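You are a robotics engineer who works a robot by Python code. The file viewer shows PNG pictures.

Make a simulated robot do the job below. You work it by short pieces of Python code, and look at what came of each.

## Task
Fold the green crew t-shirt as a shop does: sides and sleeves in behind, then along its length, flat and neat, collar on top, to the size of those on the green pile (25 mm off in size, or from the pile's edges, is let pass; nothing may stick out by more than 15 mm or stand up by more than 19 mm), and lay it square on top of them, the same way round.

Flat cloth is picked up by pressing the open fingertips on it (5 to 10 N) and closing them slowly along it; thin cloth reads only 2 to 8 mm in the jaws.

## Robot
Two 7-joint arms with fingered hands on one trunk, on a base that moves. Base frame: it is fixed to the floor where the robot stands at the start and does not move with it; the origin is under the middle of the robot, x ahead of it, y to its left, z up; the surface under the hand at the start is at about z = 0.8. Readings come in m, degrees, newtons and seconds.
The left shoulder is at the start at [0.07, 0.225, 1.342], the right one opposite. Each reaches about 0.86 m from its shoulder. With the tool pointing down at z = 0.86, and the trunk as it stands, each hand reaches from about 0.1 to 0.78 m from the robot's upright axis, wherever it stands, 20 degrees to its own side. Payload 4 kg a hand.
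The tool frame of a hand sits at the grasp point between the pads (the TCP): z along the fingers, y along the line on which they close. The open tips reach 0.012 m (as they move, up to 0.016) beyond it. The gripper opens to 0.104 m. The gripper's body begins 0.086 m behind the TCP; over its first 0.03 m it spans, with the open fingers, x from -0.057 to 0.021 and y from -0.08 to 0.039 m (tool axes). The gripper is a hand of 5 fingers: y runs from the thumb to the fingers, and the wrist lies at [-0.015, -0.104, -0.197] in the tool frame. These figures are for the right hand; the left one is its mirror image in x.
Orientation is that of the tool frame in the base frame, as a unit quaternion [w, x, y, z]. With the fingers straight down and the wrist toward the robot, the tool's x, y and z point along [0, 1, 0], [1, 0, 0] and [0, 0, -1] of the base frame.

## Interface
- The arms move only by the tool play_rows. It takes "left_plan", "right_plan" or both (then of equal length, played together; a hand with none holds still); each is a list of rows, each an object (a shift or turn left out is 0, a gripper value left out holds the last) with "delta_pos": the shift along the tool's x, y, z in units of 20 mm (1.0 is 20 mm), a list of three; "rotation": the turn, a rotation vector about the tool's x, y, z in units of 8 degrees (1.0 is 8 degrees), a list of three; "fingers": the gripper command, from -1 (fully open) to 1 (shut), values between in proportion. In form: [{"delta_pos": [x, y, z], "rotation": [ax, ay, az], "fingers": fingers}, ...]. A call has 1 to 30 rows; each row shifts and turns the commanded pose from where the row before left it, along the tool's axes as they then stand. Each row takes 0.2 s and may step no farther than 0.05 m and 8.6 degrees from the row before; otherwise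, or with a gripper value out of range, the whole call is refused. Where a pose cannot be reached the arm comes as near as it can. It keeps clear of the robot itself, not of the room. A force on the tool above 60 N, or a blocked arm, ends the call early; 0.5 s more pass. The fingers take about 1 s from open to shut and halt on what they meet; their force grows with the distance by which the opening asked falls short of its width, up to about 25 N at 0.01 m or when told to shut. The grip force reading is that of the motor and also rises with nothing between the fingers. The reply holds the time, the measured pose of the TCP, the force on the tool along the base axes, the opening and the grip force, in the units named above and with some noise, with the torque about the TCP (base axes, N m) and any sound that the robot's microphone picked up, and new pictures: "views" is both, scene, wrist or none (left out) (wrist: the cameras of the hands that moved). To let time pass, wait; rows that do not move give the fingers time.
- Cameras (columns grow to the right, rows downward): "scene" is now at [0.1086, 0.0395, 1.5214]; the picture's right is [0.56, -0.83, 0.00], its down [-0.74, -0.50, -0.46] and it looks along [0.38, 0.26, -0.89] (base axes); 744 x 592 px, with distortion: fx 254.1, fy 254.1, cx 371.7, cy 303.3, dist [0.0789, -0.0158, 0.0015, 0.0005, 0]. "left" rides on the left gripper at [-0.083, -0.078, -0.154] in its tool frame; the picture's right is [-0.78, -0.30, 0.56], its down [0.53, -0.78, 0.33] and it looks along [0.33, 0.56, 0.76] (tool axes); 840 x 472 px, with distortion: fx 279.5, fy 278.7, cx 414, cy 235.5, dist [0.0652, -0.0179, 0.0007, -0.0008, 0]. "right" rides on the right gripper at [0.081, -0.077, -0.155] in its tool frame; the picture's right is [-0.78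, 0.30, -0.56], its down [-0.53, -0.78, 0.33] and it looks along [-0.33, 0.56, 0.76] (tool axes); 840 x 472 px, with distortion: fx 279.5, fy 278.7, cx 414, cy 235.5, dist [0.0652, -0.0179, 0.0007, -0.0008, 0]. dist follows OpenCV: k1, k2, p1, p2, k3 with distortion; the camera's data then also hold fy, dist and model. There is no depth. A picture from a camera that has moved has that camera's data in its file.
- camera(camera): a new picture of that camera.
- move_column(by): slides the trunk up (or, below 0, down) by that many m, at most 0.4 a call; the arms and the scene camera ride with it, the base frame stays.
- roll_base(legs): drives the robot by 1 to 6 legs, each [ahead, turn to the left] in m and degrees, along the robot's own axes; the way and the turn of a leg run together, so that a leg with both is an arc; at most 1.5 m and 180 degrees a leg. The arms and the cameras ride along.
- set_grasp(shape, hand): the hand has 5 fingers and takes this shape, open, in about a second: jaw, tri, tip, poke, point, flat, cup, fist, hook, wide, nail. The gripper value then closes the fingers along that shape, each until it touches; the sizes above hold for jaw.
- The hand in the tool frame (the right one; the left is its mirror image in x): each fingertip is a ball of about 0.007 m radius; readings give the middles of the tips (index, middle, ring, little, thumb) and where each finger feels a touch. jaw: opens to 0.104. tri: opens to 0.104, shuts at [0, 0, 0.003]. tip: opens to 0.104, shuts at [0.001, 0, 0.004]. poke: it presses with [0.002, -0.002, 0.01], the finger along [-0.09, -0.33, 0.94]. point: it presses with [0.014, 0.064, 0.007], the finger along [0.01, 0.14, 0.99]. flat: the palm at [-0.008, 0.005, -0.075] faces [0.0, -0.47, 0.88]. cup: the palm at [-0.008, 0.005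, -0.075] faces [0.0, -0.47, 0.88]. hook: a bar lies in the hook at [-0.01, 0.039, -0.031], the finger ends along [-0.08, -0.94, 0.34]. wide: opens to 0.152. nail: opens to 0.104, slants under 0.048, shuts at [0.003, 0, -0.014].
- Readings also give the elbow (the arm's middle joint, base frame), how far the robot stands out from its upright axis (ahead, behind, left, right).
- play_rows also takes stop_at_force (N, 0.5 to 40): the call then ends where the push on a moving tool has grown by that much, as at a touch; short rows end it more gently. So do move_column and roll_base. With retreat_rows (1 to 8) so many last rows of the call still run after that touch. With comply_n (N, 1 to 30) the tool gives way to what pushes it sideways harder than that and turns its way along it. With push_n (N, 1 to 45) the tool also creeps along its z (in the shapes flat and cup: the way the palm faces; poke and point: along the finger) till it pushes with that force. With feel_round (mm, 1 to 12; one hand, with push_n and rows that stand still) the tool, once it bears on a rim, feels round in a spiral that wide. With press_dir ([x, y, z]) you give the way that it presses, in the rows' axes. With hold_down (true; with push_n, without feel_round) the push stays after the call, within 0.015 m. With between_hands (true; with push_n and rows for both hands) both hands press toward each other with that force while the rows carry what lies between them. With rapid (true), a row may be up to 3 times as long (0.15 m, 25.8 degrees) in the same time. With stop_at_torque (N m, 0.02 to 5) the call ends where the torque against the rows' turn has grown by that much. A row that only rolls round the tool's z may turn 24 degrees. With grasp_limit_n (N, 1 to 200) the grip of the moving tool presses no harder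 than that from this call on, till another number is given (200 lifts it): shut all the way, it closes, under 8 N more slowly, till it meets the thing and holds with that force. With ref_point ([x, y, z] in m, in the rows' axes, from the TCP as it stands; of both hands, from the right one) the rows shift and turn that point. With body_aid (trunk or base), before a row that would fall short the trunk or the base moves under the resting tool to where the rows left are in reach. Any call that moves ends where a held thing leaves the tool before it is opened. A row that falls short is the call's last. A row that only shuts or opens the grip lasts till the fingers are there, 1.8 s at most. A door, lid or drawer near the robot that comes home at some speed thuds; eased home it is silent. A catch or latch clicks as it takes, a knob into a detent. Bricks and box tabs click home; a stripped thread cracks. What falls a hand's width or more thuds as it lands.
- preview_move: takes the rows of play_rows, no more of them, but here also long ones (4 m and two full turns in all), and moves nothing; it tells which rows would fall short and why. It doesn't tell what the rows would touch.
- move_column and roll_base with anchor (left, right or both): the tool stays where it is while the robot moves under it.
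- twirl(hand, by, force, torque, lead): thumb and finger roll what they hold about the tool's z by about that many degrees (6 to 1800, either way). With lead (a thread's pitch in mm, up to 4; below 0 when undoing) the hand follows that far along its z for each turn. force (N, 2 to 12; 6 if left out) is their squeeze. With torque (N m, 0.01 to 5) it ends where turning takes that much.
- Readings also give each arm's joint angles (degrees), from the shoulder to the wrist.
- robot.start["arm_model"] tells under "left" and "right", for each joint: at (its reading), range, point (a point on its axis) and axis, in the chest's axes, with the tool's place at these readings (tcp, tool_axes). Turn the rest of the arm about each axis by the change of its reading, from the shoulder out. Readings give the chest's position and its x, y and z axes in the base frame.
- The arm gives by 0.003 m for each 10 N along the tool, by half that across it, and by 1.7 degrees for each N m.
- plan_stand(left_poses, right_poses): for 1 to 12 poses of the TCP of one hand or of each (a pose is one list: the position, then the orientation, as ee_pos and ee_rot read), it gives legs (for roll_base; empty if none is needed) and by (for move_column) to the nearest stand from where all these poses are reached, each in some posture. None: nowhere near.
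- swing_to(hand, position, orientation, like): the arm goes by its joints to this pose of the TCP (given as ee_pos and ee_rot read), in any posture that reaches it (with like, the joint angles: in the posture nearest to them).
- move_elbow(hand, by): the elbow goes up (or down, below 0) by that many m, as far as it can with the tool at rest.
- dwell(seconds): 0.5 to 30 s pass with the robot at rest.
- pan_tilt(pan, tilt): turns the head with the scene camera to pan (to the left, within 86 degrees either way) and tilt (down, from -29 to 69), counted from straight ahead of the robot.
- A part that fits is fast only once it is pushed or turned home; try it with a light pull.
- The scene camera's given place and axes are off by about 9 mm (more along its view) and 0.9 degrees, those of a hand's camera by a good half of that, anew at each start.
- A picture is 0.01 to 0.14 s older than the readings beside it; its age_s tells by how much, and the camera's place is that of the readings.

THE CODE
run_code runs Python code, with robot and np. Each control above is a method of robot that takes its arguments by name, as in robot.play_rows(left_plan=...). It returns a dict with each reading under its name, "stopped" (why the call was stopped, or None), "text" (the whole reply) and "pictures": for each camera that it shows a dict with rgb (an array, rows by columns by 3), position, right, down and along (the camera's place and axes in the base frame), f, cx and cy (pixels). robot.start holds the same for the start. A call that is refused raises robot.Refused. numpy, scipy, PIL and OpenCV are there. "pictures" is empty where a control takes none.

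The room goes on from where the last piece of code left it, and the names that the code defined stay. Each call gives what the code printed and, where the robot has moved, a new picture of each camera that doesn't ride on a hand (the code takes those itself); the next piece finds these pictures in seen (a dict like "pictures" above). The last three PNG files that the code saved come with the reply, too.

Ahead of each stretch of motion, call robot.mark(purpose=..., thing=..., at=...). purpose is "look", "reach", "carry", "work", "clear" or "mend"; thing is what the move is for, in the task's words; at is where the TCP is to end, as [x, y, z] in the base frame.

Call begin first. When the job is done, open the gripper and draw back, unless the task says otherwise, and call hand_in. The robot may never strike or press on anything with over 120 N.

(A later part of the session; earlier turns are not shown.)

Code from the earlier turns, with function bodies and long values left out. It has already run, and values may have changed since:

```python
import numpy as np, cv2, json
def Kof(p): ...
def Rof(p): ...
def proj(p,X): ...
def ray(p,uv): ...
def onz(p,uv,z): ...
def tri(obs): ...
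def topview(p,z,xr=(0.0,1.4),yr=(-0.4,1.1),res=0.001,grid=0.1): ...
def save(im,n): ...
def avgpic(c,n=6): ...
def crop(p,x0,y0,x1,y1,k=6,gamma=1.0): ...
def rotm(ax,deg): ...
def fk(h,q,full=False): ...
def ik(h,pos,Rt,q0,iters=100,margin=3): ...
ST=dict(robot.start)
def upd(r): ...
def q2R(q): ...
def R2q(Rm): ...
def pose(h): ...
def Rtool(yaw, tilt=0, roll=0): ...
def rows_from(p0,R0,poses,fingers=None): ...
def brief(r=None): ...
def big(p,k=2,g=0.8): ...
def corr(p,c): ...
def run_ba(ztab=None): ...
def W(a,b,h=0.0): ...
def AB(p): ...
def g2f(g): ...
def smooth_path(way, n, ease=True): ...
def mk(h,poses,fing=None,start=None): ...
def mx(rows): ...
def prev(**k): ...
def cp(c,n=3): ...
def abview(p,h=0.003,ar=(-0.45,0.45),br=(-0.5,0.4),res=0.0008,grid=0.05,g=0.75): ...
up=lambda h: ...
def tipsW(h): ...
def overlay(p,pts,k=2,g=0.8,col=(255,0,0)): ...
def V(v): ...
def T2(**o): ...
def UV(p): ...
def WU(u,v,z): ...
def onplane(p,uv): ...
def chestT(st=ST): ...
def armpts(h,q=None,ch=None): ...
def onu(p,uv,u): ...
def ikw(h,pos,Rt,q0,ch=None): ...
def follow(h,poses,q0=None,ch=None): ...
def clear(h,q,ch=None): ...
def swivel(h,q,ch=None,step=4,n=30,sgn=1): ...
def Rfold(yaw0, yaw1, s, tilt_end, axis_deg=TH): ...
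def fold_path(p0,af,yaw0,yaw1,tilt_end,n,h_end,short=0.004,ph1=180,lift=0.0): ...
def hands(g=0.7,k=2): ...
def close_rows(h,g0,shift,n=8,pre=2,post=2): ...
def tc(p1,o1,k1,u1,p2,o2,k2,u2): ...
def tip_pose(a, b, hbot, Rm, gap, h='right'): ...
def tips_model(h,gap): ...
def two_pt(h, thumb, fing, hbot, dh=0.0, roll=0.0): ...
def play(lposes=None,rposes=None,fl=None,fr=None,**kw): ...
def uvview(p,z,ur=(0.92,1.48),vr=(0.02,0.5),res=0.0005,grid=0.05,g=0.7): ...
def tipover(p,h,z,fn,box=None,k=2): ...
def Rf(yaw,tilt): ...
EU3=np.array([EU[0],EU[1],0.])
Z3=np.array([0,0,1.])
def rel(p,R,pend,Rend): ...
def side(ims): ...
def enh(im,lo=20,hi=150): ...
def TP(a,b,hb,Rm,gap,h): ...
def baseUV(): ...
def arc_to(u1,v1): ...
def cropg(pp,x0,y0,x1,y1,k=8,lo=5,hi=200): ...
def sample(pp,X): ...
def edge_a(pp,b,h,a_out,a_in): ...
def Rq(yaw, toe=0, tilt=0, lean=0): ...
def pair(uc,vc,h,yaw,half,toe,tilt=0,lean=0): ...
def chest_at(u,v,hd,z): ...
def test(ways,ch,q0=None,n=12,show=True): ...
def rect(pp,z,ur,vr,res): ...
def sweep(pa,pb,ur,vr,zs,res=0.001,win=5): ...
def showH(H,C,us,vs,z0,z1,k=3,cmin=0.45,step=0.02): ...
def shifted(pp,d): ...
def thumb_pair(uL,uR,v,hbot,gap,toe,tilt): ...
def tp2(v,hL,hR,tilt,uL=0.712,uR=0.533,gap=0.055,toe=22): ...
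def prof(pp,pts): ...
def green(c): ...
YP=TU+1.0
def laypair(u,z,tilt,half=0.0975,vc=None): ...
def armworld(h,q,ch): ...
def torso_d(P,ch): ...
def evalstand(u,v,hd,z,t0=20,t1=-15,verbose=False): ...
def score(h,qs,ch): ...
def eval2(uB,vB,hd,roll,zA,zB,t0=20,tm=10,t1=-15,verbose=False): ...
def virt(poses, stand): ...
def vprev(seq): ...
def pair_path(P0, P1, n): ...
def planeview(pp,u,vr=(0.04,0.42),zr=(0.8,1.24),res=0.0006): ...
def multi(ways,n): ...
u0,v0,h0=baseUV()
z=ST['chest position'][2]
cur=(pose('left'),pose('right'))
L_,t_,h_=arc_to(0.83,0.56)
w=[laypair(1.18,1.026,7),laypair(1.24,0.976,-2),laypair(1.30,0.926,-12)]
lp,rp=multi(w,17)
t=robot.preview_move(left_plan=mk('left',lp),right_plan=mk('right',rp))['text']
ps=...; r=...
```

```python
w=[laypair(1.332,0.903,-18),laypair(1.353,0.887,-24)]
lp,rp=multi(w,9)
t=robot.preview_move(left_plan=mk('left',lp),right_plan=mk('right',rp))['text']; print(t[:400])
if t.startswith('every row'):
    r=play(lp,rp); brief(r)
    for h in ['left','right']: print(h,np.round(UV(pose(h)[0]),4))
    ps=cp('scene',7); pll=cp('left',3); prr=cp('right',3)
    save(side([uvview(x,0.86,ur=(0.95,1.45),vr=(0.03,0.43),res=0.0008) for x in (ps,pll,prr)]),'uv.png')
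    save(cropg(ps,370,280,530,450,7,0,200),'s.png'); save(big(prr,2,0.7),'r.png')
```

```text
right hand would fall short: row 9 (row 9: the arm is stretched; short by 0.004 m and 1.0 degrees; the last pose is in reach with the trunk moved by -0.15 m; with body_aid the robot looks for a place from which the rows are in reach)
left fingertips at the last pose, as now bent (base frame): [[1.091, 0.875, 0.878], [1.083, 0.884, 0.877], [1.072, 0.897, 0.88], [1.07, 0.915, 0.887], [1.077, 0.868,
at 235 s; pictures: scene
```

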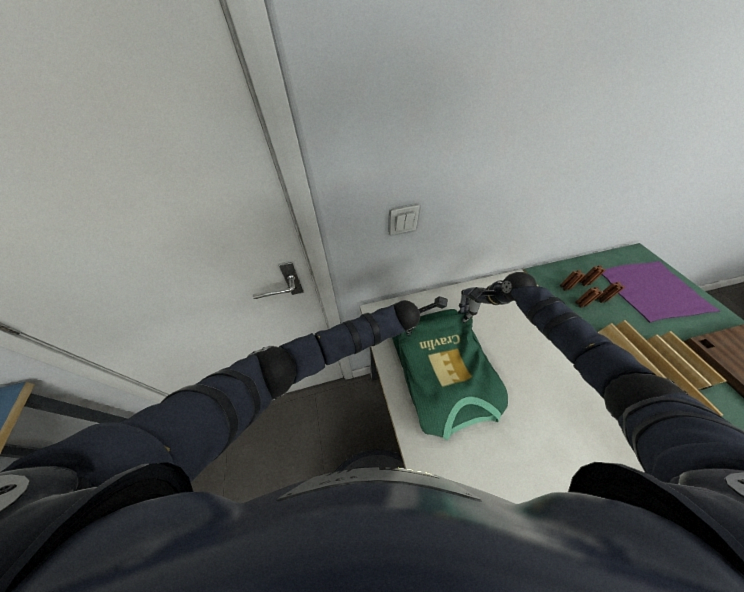

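```python
r=robot.move_column(by=-0.12,anchor='both'); upd(r); brief(r)
lp,rp=multi(w,9)
t=robot.preview_move(left_plan=mk('left',lp),right_plan=mk('right',rp))['text']; print(t[:300])
if t.startswith('every row'):
    r=play(lp,rp); brief(r)
    for h in ['left','right']: print(h,np.round(UV(pose(h)[0]),4))
    ps=cp('scene',7); pll=cp('left',3); prr=cp('right',3)
    save(side([uvview(x,0.86,ur=(0.95,1.45),vr=(0.03,0.43),res=0.0008) for x in (ps,pll,prr)]),'uv.png')
    save(cropg(ps,370,260,550,450,6,0,200),'s.png'); save(big(prr,2,0.7),'r.png')
    for x in (ps,pll,prr): print(np.round(UV(np.array(x['position'])),3))
```

```text
t 237.4 stopped None base [0.5116, 0.8572, 10.6] chest [0.5098, 0.857, 1.319]
left [1.035  0.8495 0.9268] F [0.7, -2.3, 1.0] gap 0.0039 grip 24.8 q [46.7, 1.4, -68.2, 82.8, 19.5, -87.6, 87.7]
right [1.1213 0.6741 0.9275] F [0.4, 0.9, -2.1] gap 0.0 grip 25.1 q [36.1, 44.4, -37.3, 83.0, 61.2, -67.3, 7.4]
every row is in reach
left fingertips at the last pose, as now bent (base frame): [[1.091, 0.875, 0.878], [1.083, 0.884, 0.877], [1.072, 0.897, 0.88], [1.07, 0.915, 0.887], [1.077, 0.868, 0.887]]
right fingertips at the last pose, as now bent (base frame): [[1.167, 0.706, 0.881], [1.172, 0.687, 0.87
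t 239.8 stopped None base [0.5116, 0.8572, 10.6] chest [0.51, 0.8571, 1.3173]
left [1.0825 0.8729 0.8863] F [1.5, -1.2, 1.1] gap 0.004 grip 24.8 q [52.2, -1.8, -65.2, 59.0, 35.7, -76.1, 75.3]
right [1.1685 0.6986 0.8866] F [-0.3, 1.0, -0.3] gap 0.0 grip 24.7 q [50.8, 28.0, -43.5, 50.7, 59.3, -73.0, -2.3]
left [1.3511 0.3289 0.8863]
right [1.3547 0.1346 0.8866]
[0.938 0.526 1.522]
[1.34  0.268 1.065]
[1.356 0.18  1.066]
at 240 s; pictures: scene, uv.png, s.png, r.png
```

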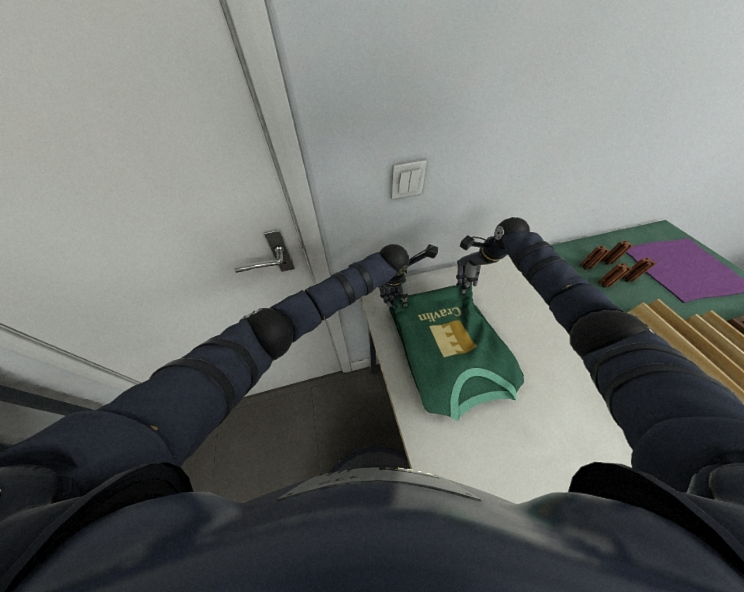

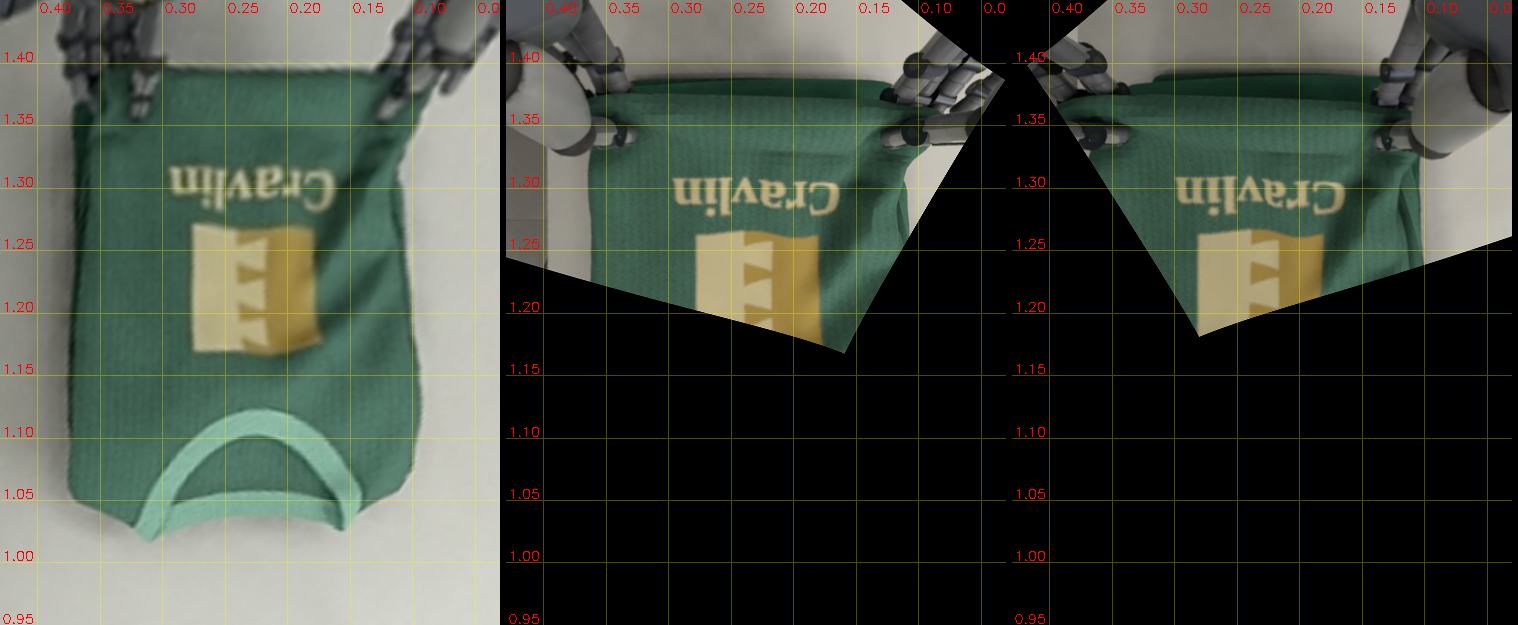

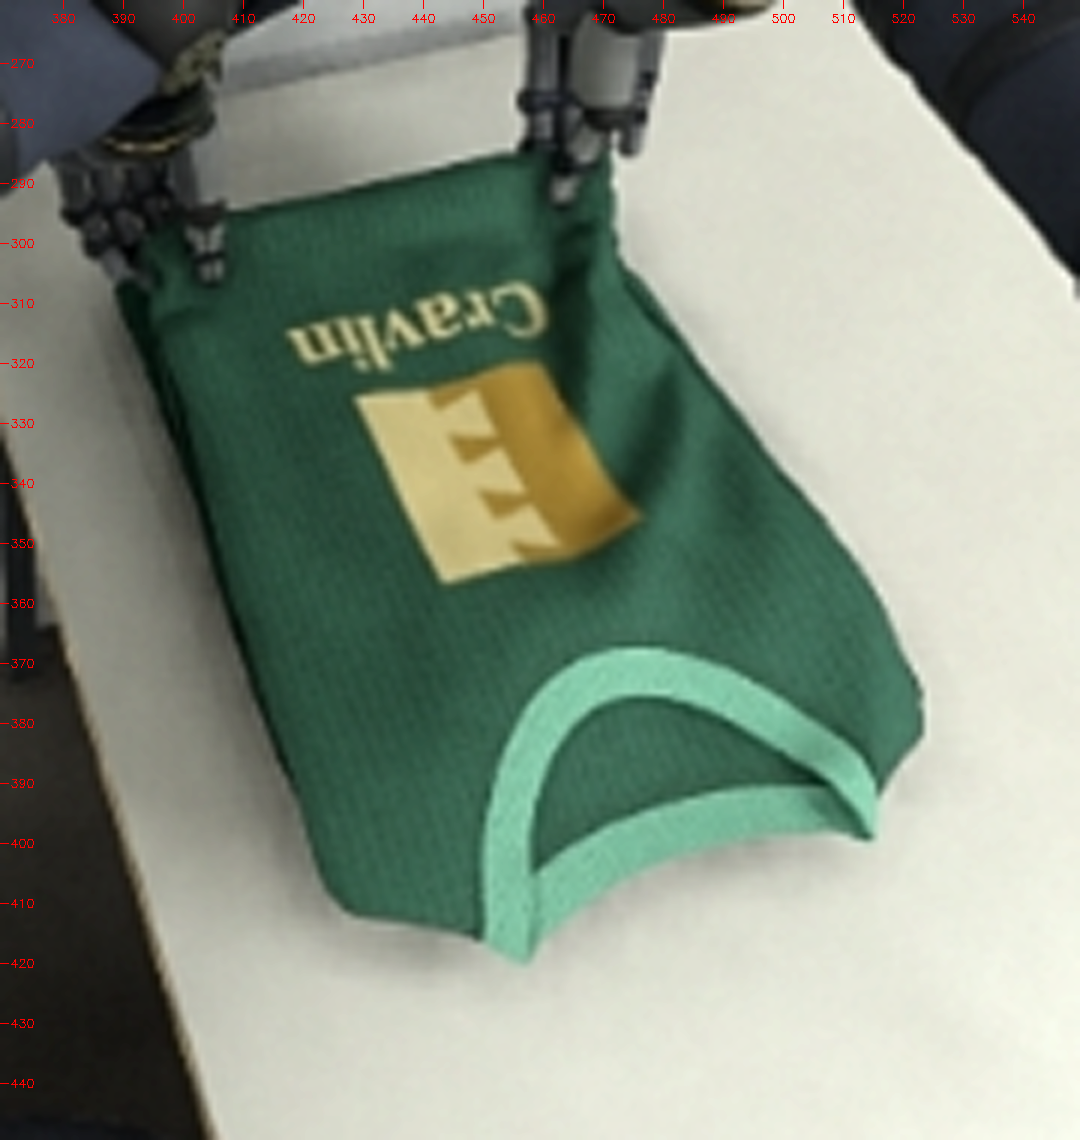

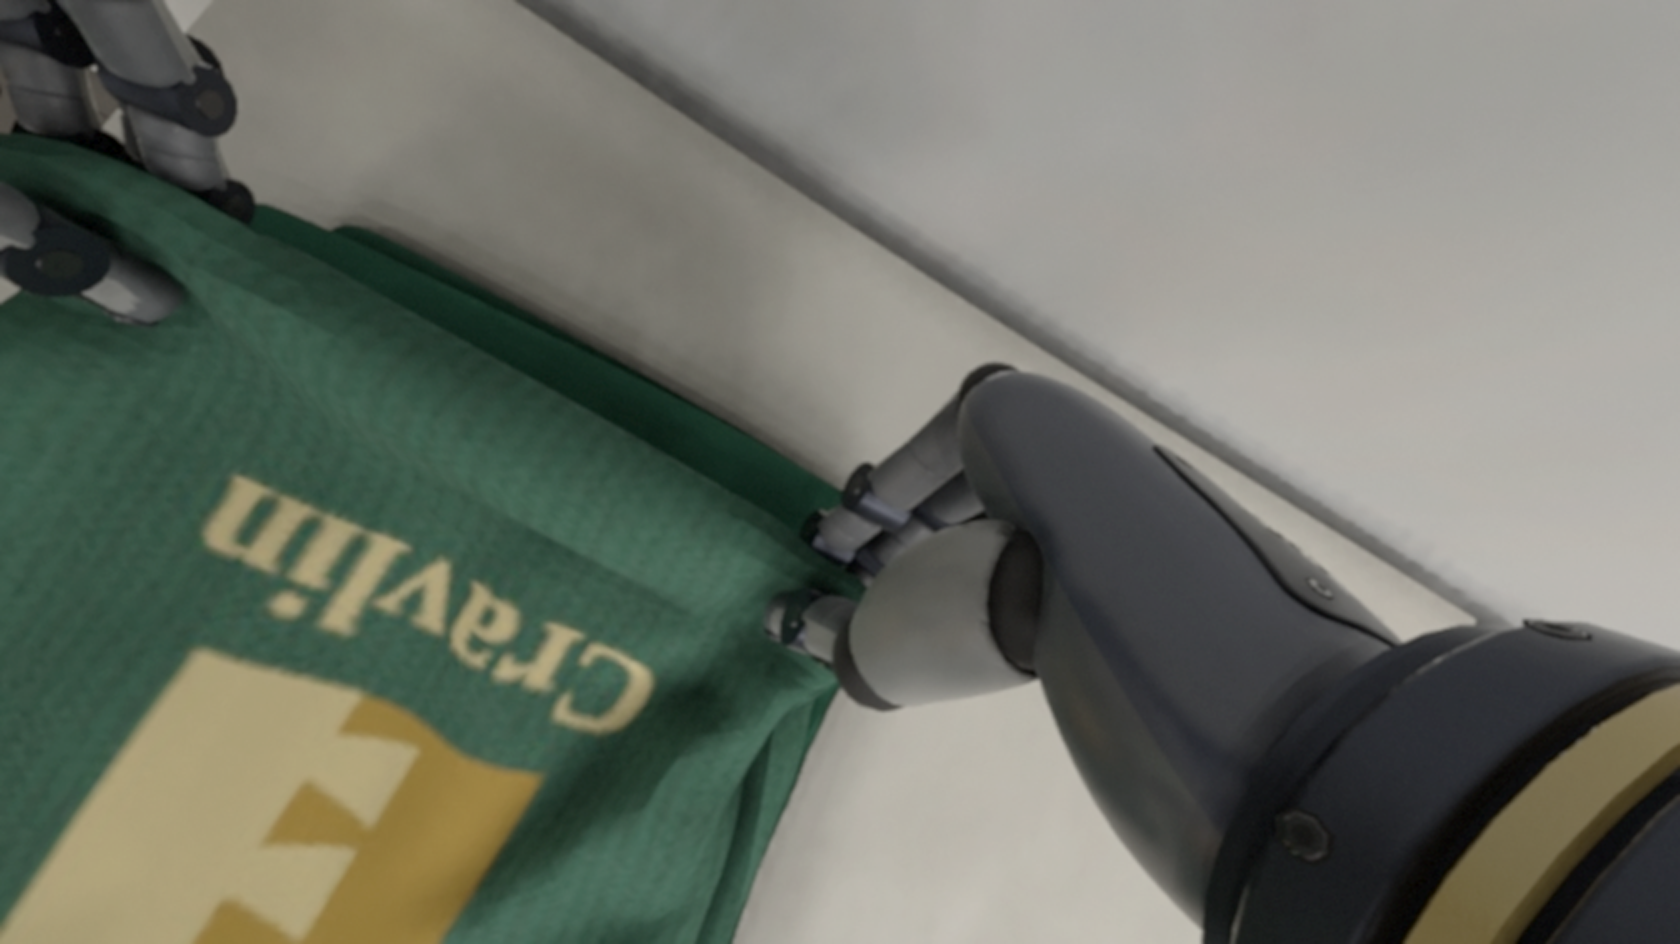

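```python
pll=cp('left',10); prr=cp('right',10)
best=[]
for du in np.arange(-0.008,0.0081,0.002):
    H,C,us,vs=sweep(pll,shifted(prr,du*EU3),(1.22,1.34),(0.15,0.32),np.arange(0.835,0.90,0.002),res=0.0015,win=3)
    best.append((C.mean(),du))
print(np.round(best,3)); du=max(best)[1]
H,C,us,vs=sweep(pll,shifted(prr,du*EU3),(1.15,1.42),(0.07,0.39),np.arange(0.80,0.91,0.0015),win=4)
A=np.array(uvview(prr,0.86,ur=(1.15,1.42),vr=(0.07,0.39),res=0.001/2,grid=0.02))
save(showH(H,C,us,vs,0.82,0.90,cmin=0.35),'h.png')
```

```text
[[ 0.477 -0.008]
 [ 0.548 -0.006]
 [ 0.682 -0.004]
 [ 0.847 -0.002]
 [ 0.834  0.   ]
 [ 0.704  0.002]
 [ 0.607  0.004]
 [ 0.513  0.006]
 [ 0.463  0.008]]
at 240 s; pictures: h.png
```

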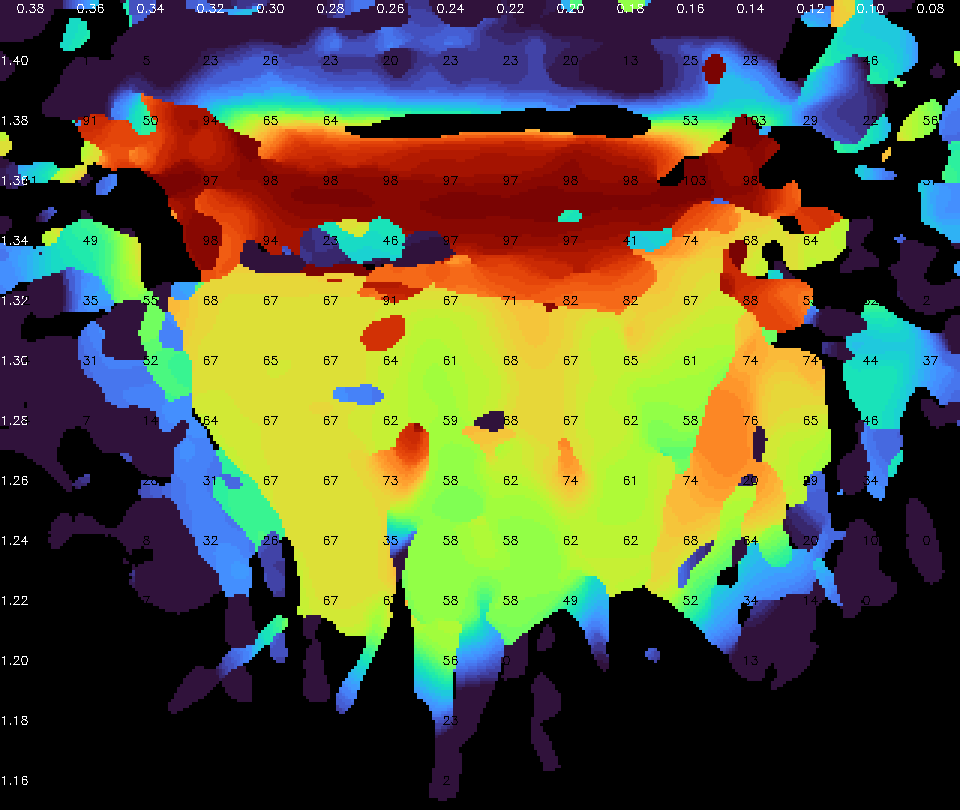

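```python
def rel_rows(h):
    p_,R_=pose(h); t0=tips_model(h,0.004)[4]; th=p_+R_@t0; out=[]; f=[]
    EP=np.array([np.cos(np.radians(YP)),np.sin(np.radians(YP)),0])
    i=0 if h=='left' else 1
    for g,du,dz,tl in [(0.018,0.001,0,-24),(0.030,0.003,0,-23),(0.042,0.005,0,-21),(0.052,0.008,0.001,-19),(0.056,0.011,0.003,-17),(0.056,0.013,0.010,-15),(0.056,0.013,0.024,-13),(0.056,0.008,0.042,-11),(0.056,-0.004,0.060,-9),(0.056,-0.02,0.072,-7)]:
        Rm=laypair(1.35,0.88,tl)[i][1]
        out.append((th+du*EP+dz*Z3-Rm@tips_model(h,g)[4],Rm)); f.append(g2f(g))
    return out,f
lp,f=rel_rows('left'); rp,_=rel_rows('right')
print([np.round(UV(x[0]+x[1]@tips_model('right',(1-ff)*0.052)[1]),3).tolist() for x,ff in zip(rp,f)])
t=robot.preview_move(left_plan=mk('left',lp,f),right_plan=mk('right',rp,f))['text']; print(t[:300])
if t.startswith('every row'):
    robot.mark(purpose='clear',thing='folded green t-shirt',at=[float(x) for x in rp[-1][0]])
    r=play(lp,rp,f,f); brief(r)
    ps=cp('scene',7); pll=cp('left',8); prr=cp('right',8)
    save(side([uvview(x,0.86,ur=(0.95,1.45),vr=(0.03,0.43),res=0.0008) for x in (ps,pll,prr)]),'uv.png')
    save(big(pll,2,0.7),'l.png'); save(big(prr,2,0.7),'r.png')
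```

```text
[[1.375, 0.125, 0.871], [1.388, 0.125, 0.867], [1.402, 0.126, 0.864], [1.415, 0.126, 0.864], [1.423, 0.126, 0.867], [1.426, 0.126, 0.876], [1.426, 0.126, 0.892], [1.422, 0.126, 0.913], [1.41, 0.126, 0.933], [1.395, 0.126, 0.948]]
every row is in reach
left fingertips at the last pose, as now bent (base frame): [[1.098, 0.878, 0.953], [1.091, 0.888, 0.951], [1.079, 0.901, 0.952], [1.074, 0.917, 0.961], [1.082, 0.871, 0.957]]
right fingertips at the last pose, as now bent (base frame): [[1.174, 0.709, 0.953], [1.179, 0.691, 0.
t 243.4 stopped None base [0.5116, 0.8572, 10.6] chest [0.5101, 0.8572, 1.3171]
left [1.0877 0.8743 0.9585] F [2.0, 0.6, 2.2] gap 0.0536 grip 0.0 q [58.4, 3.5, -75.0, 78.1, 27.4, -82.6, 90.1]
right [1.1741 0.7019 0.9574] F [1.6, 1.1, -0.4] gap 0.0553 grip 0.0 q [43.4, 38.3, -36.9, 75.0, 59.9, -67.0, 4.6]
at 243 s; pictures: scene, uv.png, l.png, r.png
```

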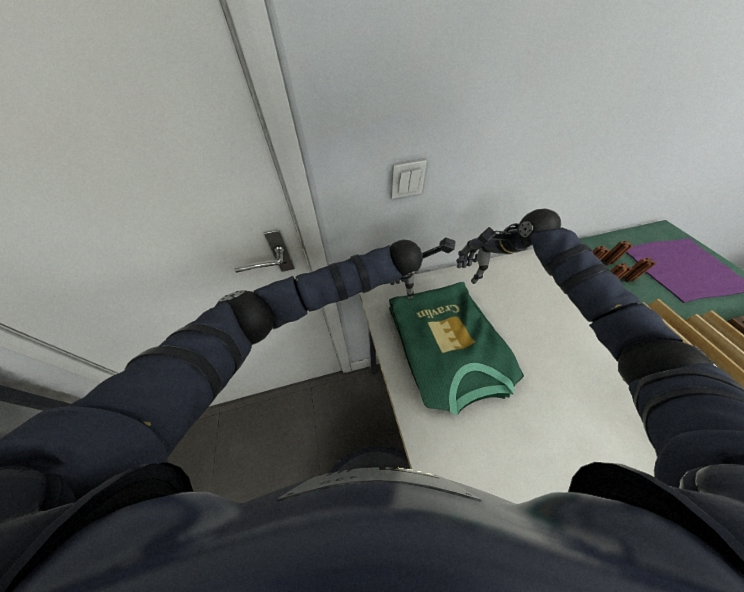

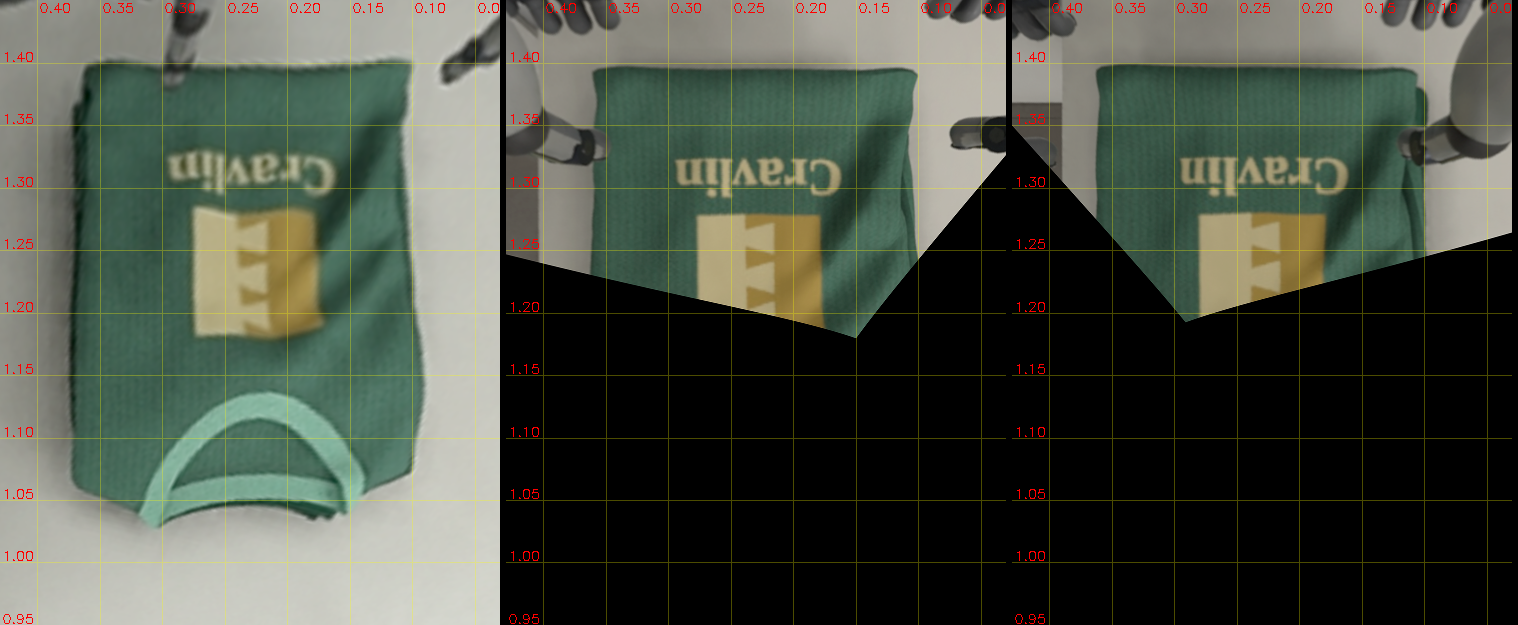

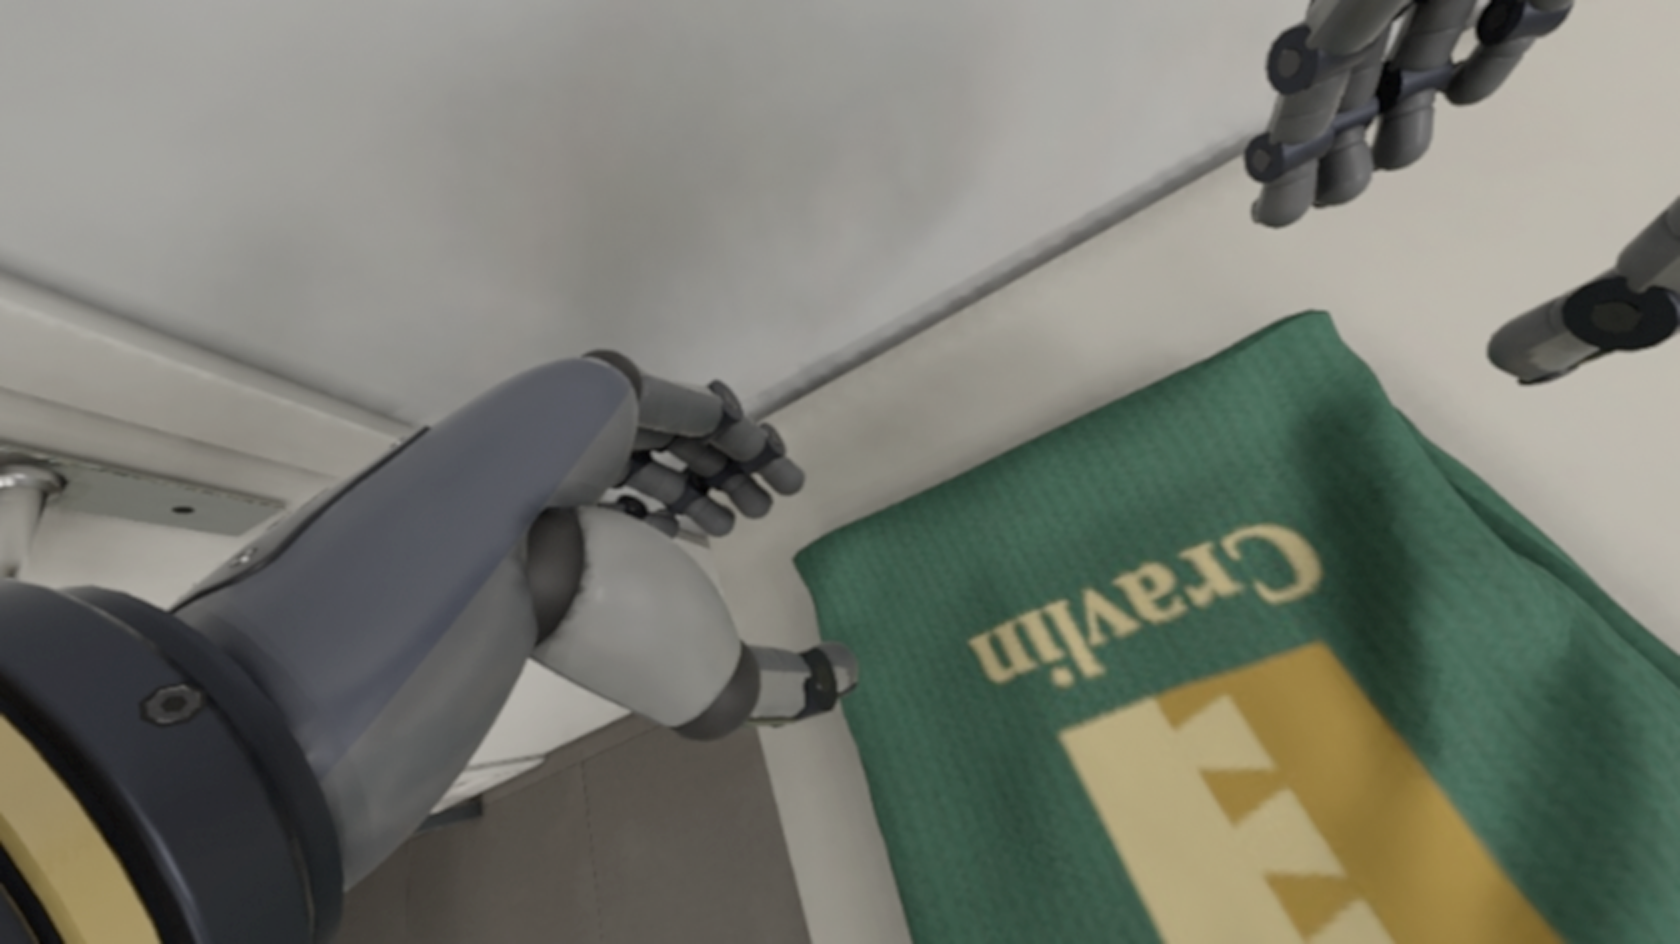

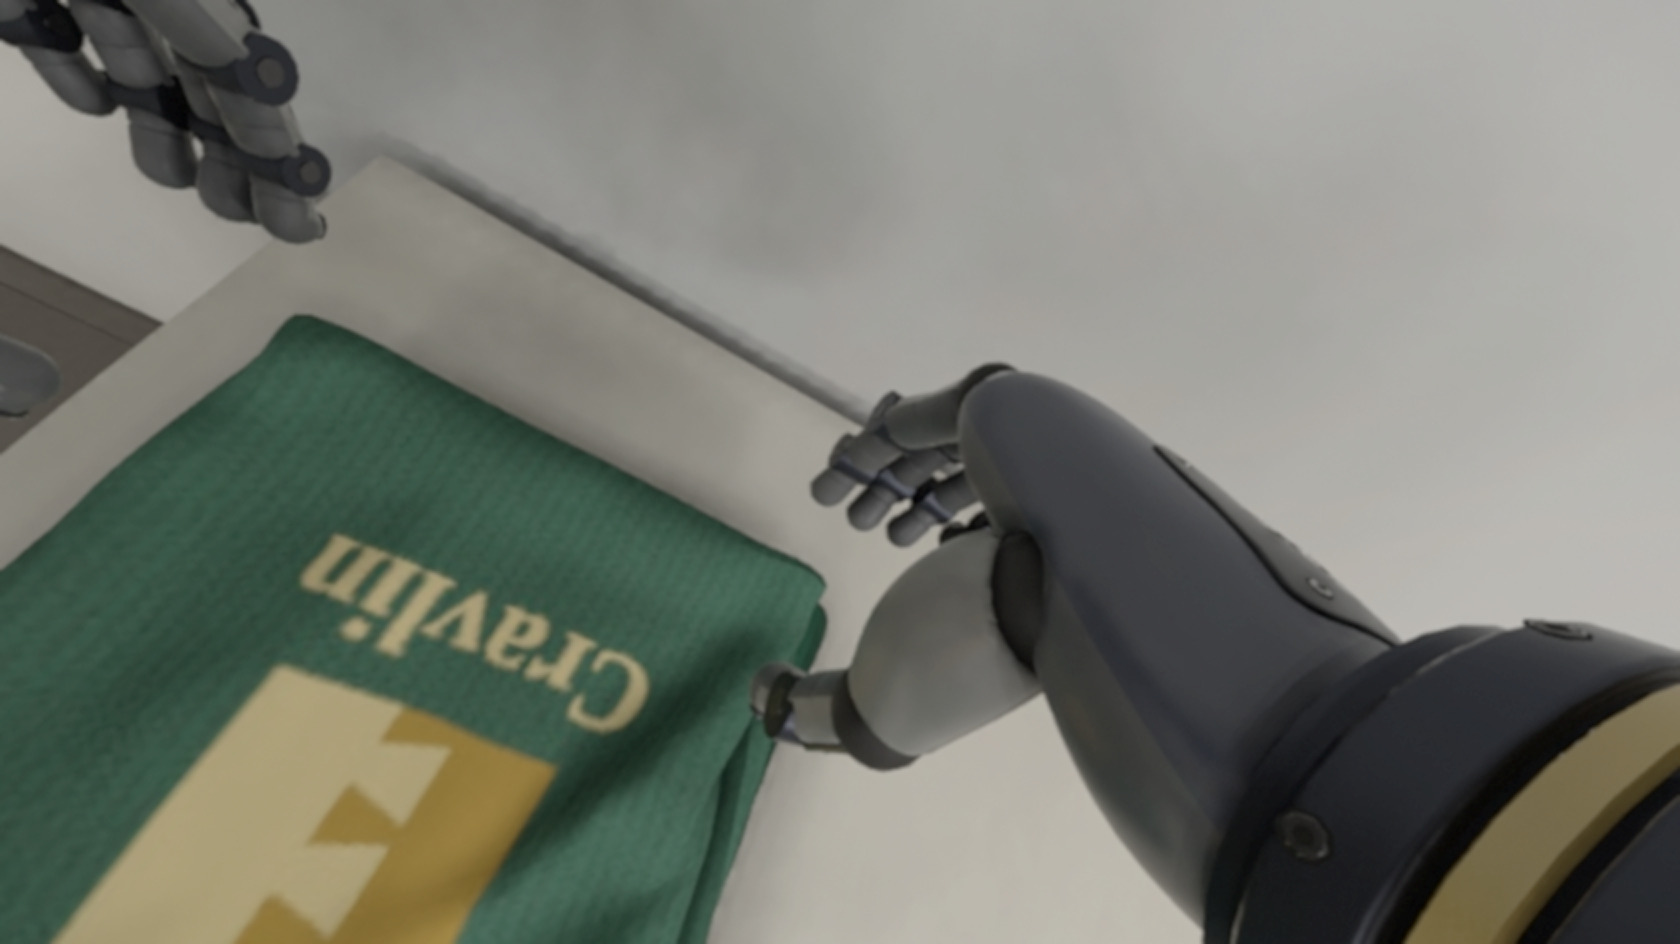

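```python
pl,prr=hands()
ps=cp('scene')
zs=np.arange(0.80,0.90,0.001)
H,C,us,vs=sweep(pl,shifted(prr,-0.001*EU3),(1.15,1.43),(0.05,0.41),zs)
save(showH(H,C,us,vs,0.83,0.89,cmin=0.35),'h.png')
save(uvview(ps,0.86),'s.png')
save(side([big(pl,1,0.7),big(prr,1,0.7)]),'lr.png')
brief()
```

```text
t 243.4 stopped None base [0.5116, 0.8572, 10.6] chest [0.5101, 0.8572, 1.3171]
left [1.0877 0.8743 0.9585] F [2.0, 0.6, 2.2] gap 0.0536 grip 0.0 q [58.4, 3.5, -75.0, 78.1, 27.4, -82.6, 90.1]
right [1.1741 0.7019 0.9574] F [1.6, 1.1, -0.4] gap 0.0553 grip 0.0 q [43.4, 38.3, -36.9, 75.0, 59.9, -67.0, 4.6]
at 243 s; pictures: h.png, s.png, lr.png
```

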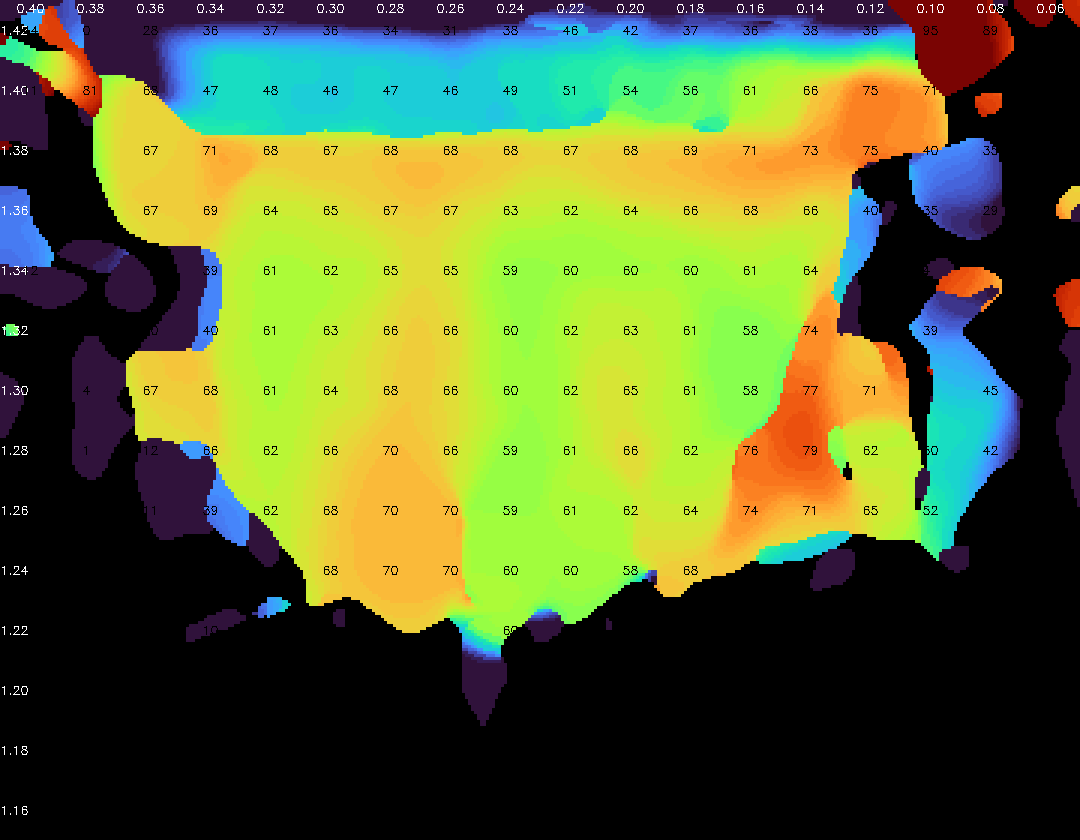

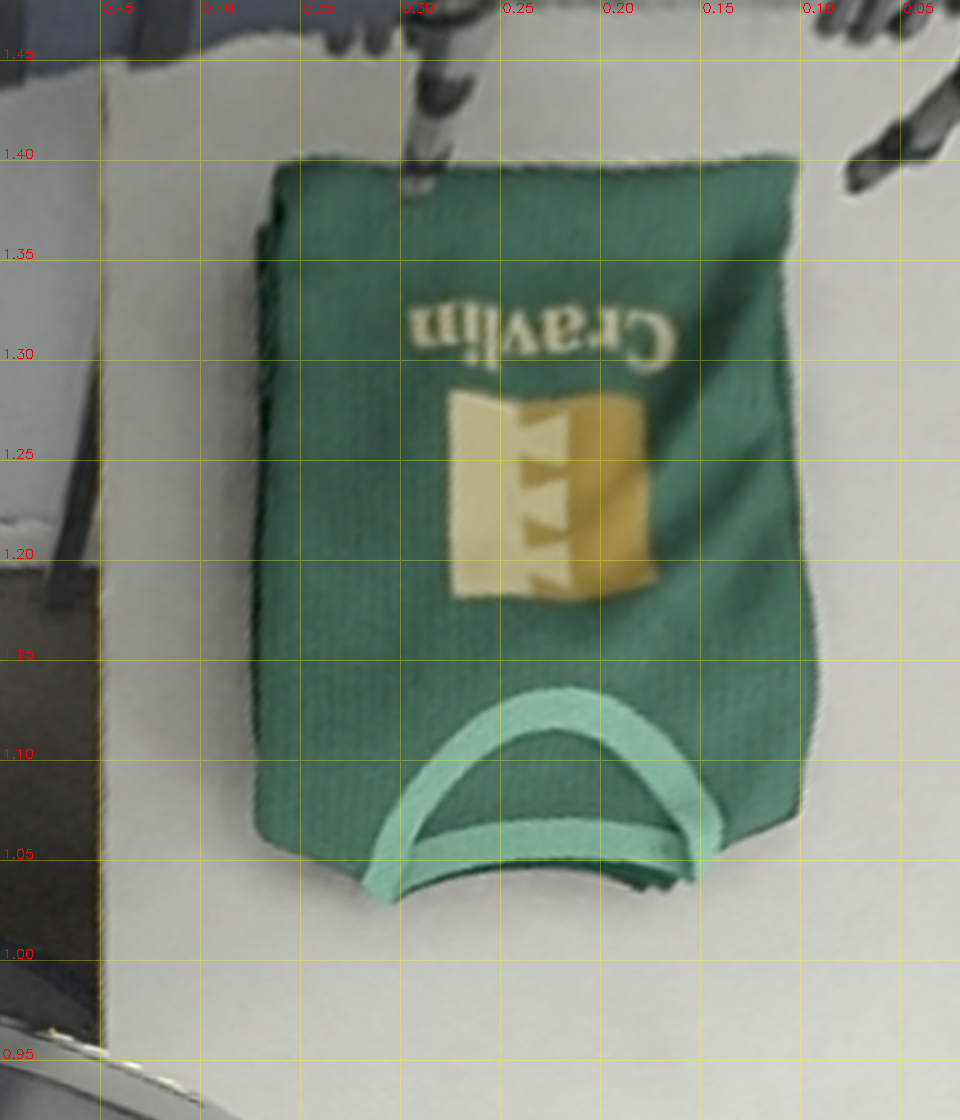

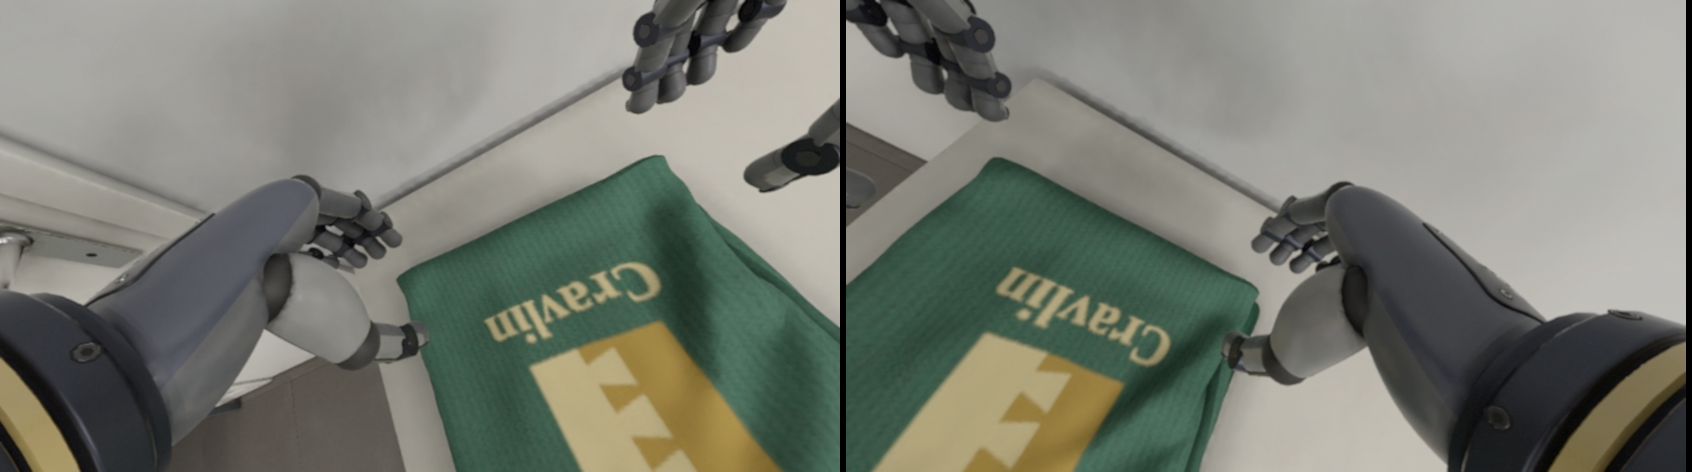

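```python
V0=dict(l=pl,r=prr,s=ps)
tL=(WU(1.20,0.345,0.975),Rq(YP,0,-7,-11))
tR=(WU(1.225,0.125,0.945),Rq(YP,0,-3,6))
lp=smooth_path([pose('left'),tL],8); rp=smooth_path([pose('right'),tR],8)
prev(left_plan=mk('left',lp),right_plan=mk('right',rp))
print(tipsW('right'))
print(tips_model('right',0.055))
```

```text
{'left_plan': (np.float64(0.025), np.float64(0.1)), 'right_plan': (np.float64(0.021), np.float64(1.1))} every row is in reach
left fingertips at the last pose, as now bent (base frame): [[0.973, 0.833, 0.967], [0.965, 0.848, 0.963], [0.958, 0.863, 0.963], [0.954, 0.881, 0.974], [0.907, 0.808, 0.975]]
right fingertips at the last pose, as now bent (base frame): [[1.084, 0.655, 0.94], [1.091, 0.64, 0.938], [1.1, 0.625, 0.94], [1.108, 0.611, 0.95], [1.023, 0.618, 0.944]]
[[1.20210911 0.72276234 0.94993657]
 [1.20977924 0.70803588 0.94719057]
 [1.21783821 0.69230563 0.94681336]
 [1.22662649 0.67752547 0.95606555]
 [1.1419407  0.68692034 0.95995323]]
[[ 0.0058  0.0347  0.004 ]
 [-0.0107  0.0347  0.0043]
 [-0.027   0.0347  0.    ]
 [-0.043   0.0367 -0.012 ]
 [ 0.     -0.0347  0.0024]]
at 243 s; pictures: scene
```

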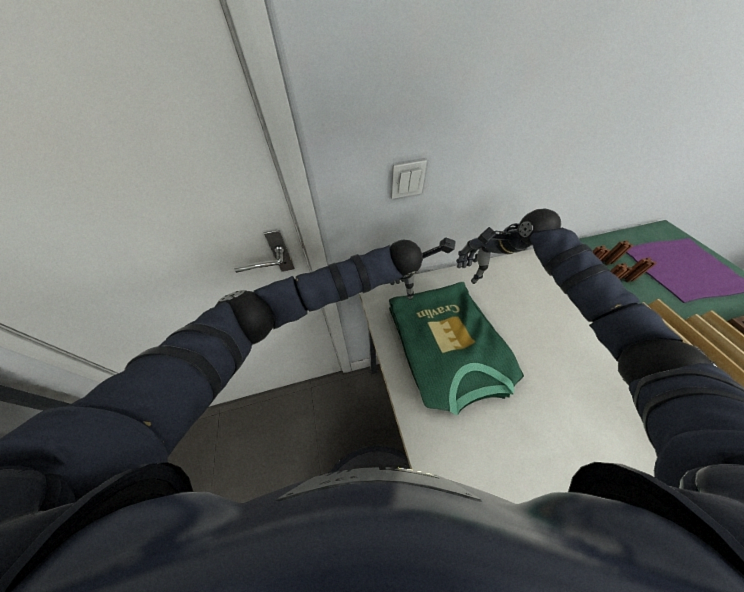

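```python
robot.mark(purpose='reach',thing='ridge on the right side of the green t-shirt',at=tR[0].tolist())
r=play(lp,rp); brief()
pl,prr=cp('left'),cp('right'); ps=cp('scene')
V1=dict(l=pl,r=prr,s=ps)
save(side([big(pl,1,0.7),big(prr,1,0.7)]),'lr.png')
H,C,us,vs=sweep(pl,shifted(prr,-0.001*EU3),(1.02,1.42),(0.06,0.40),zs)
save(showH(H,C,us,vs,0.83,0.89,cmin=0.35),'h.png')
H2,C2,us,vs=sweep(V0['l'],pl,(1.02,1.42),(0.06,0.40),zs)
save(showH(H2,C2,us,vs,0.83,0.89,cmin=0.35),'h2.png')
```

```text
t 246.1 stopped None base [0.5116, 0.8572, 10.6] chest [0.5099, 0.8571, 1.3177]
left [0.9396 0.8243 0.9735] F [1.2, -1.7, 1.8] gap 0.0536 grip 0.0 q [51.3, 3.3, -81.4, 104.8, 20.5, -103.3, 106.5]
right [1.0556 0.6341 0.9451] F [1.2, 1.2, -1.4] gap 0.0553 grip 0.1 q [18.0, 61.6, -31.1, 106.2, 58.4, -53.7, 16.1]
at 246 s; pictures: scene, lr.png, h.png, h2.png
```

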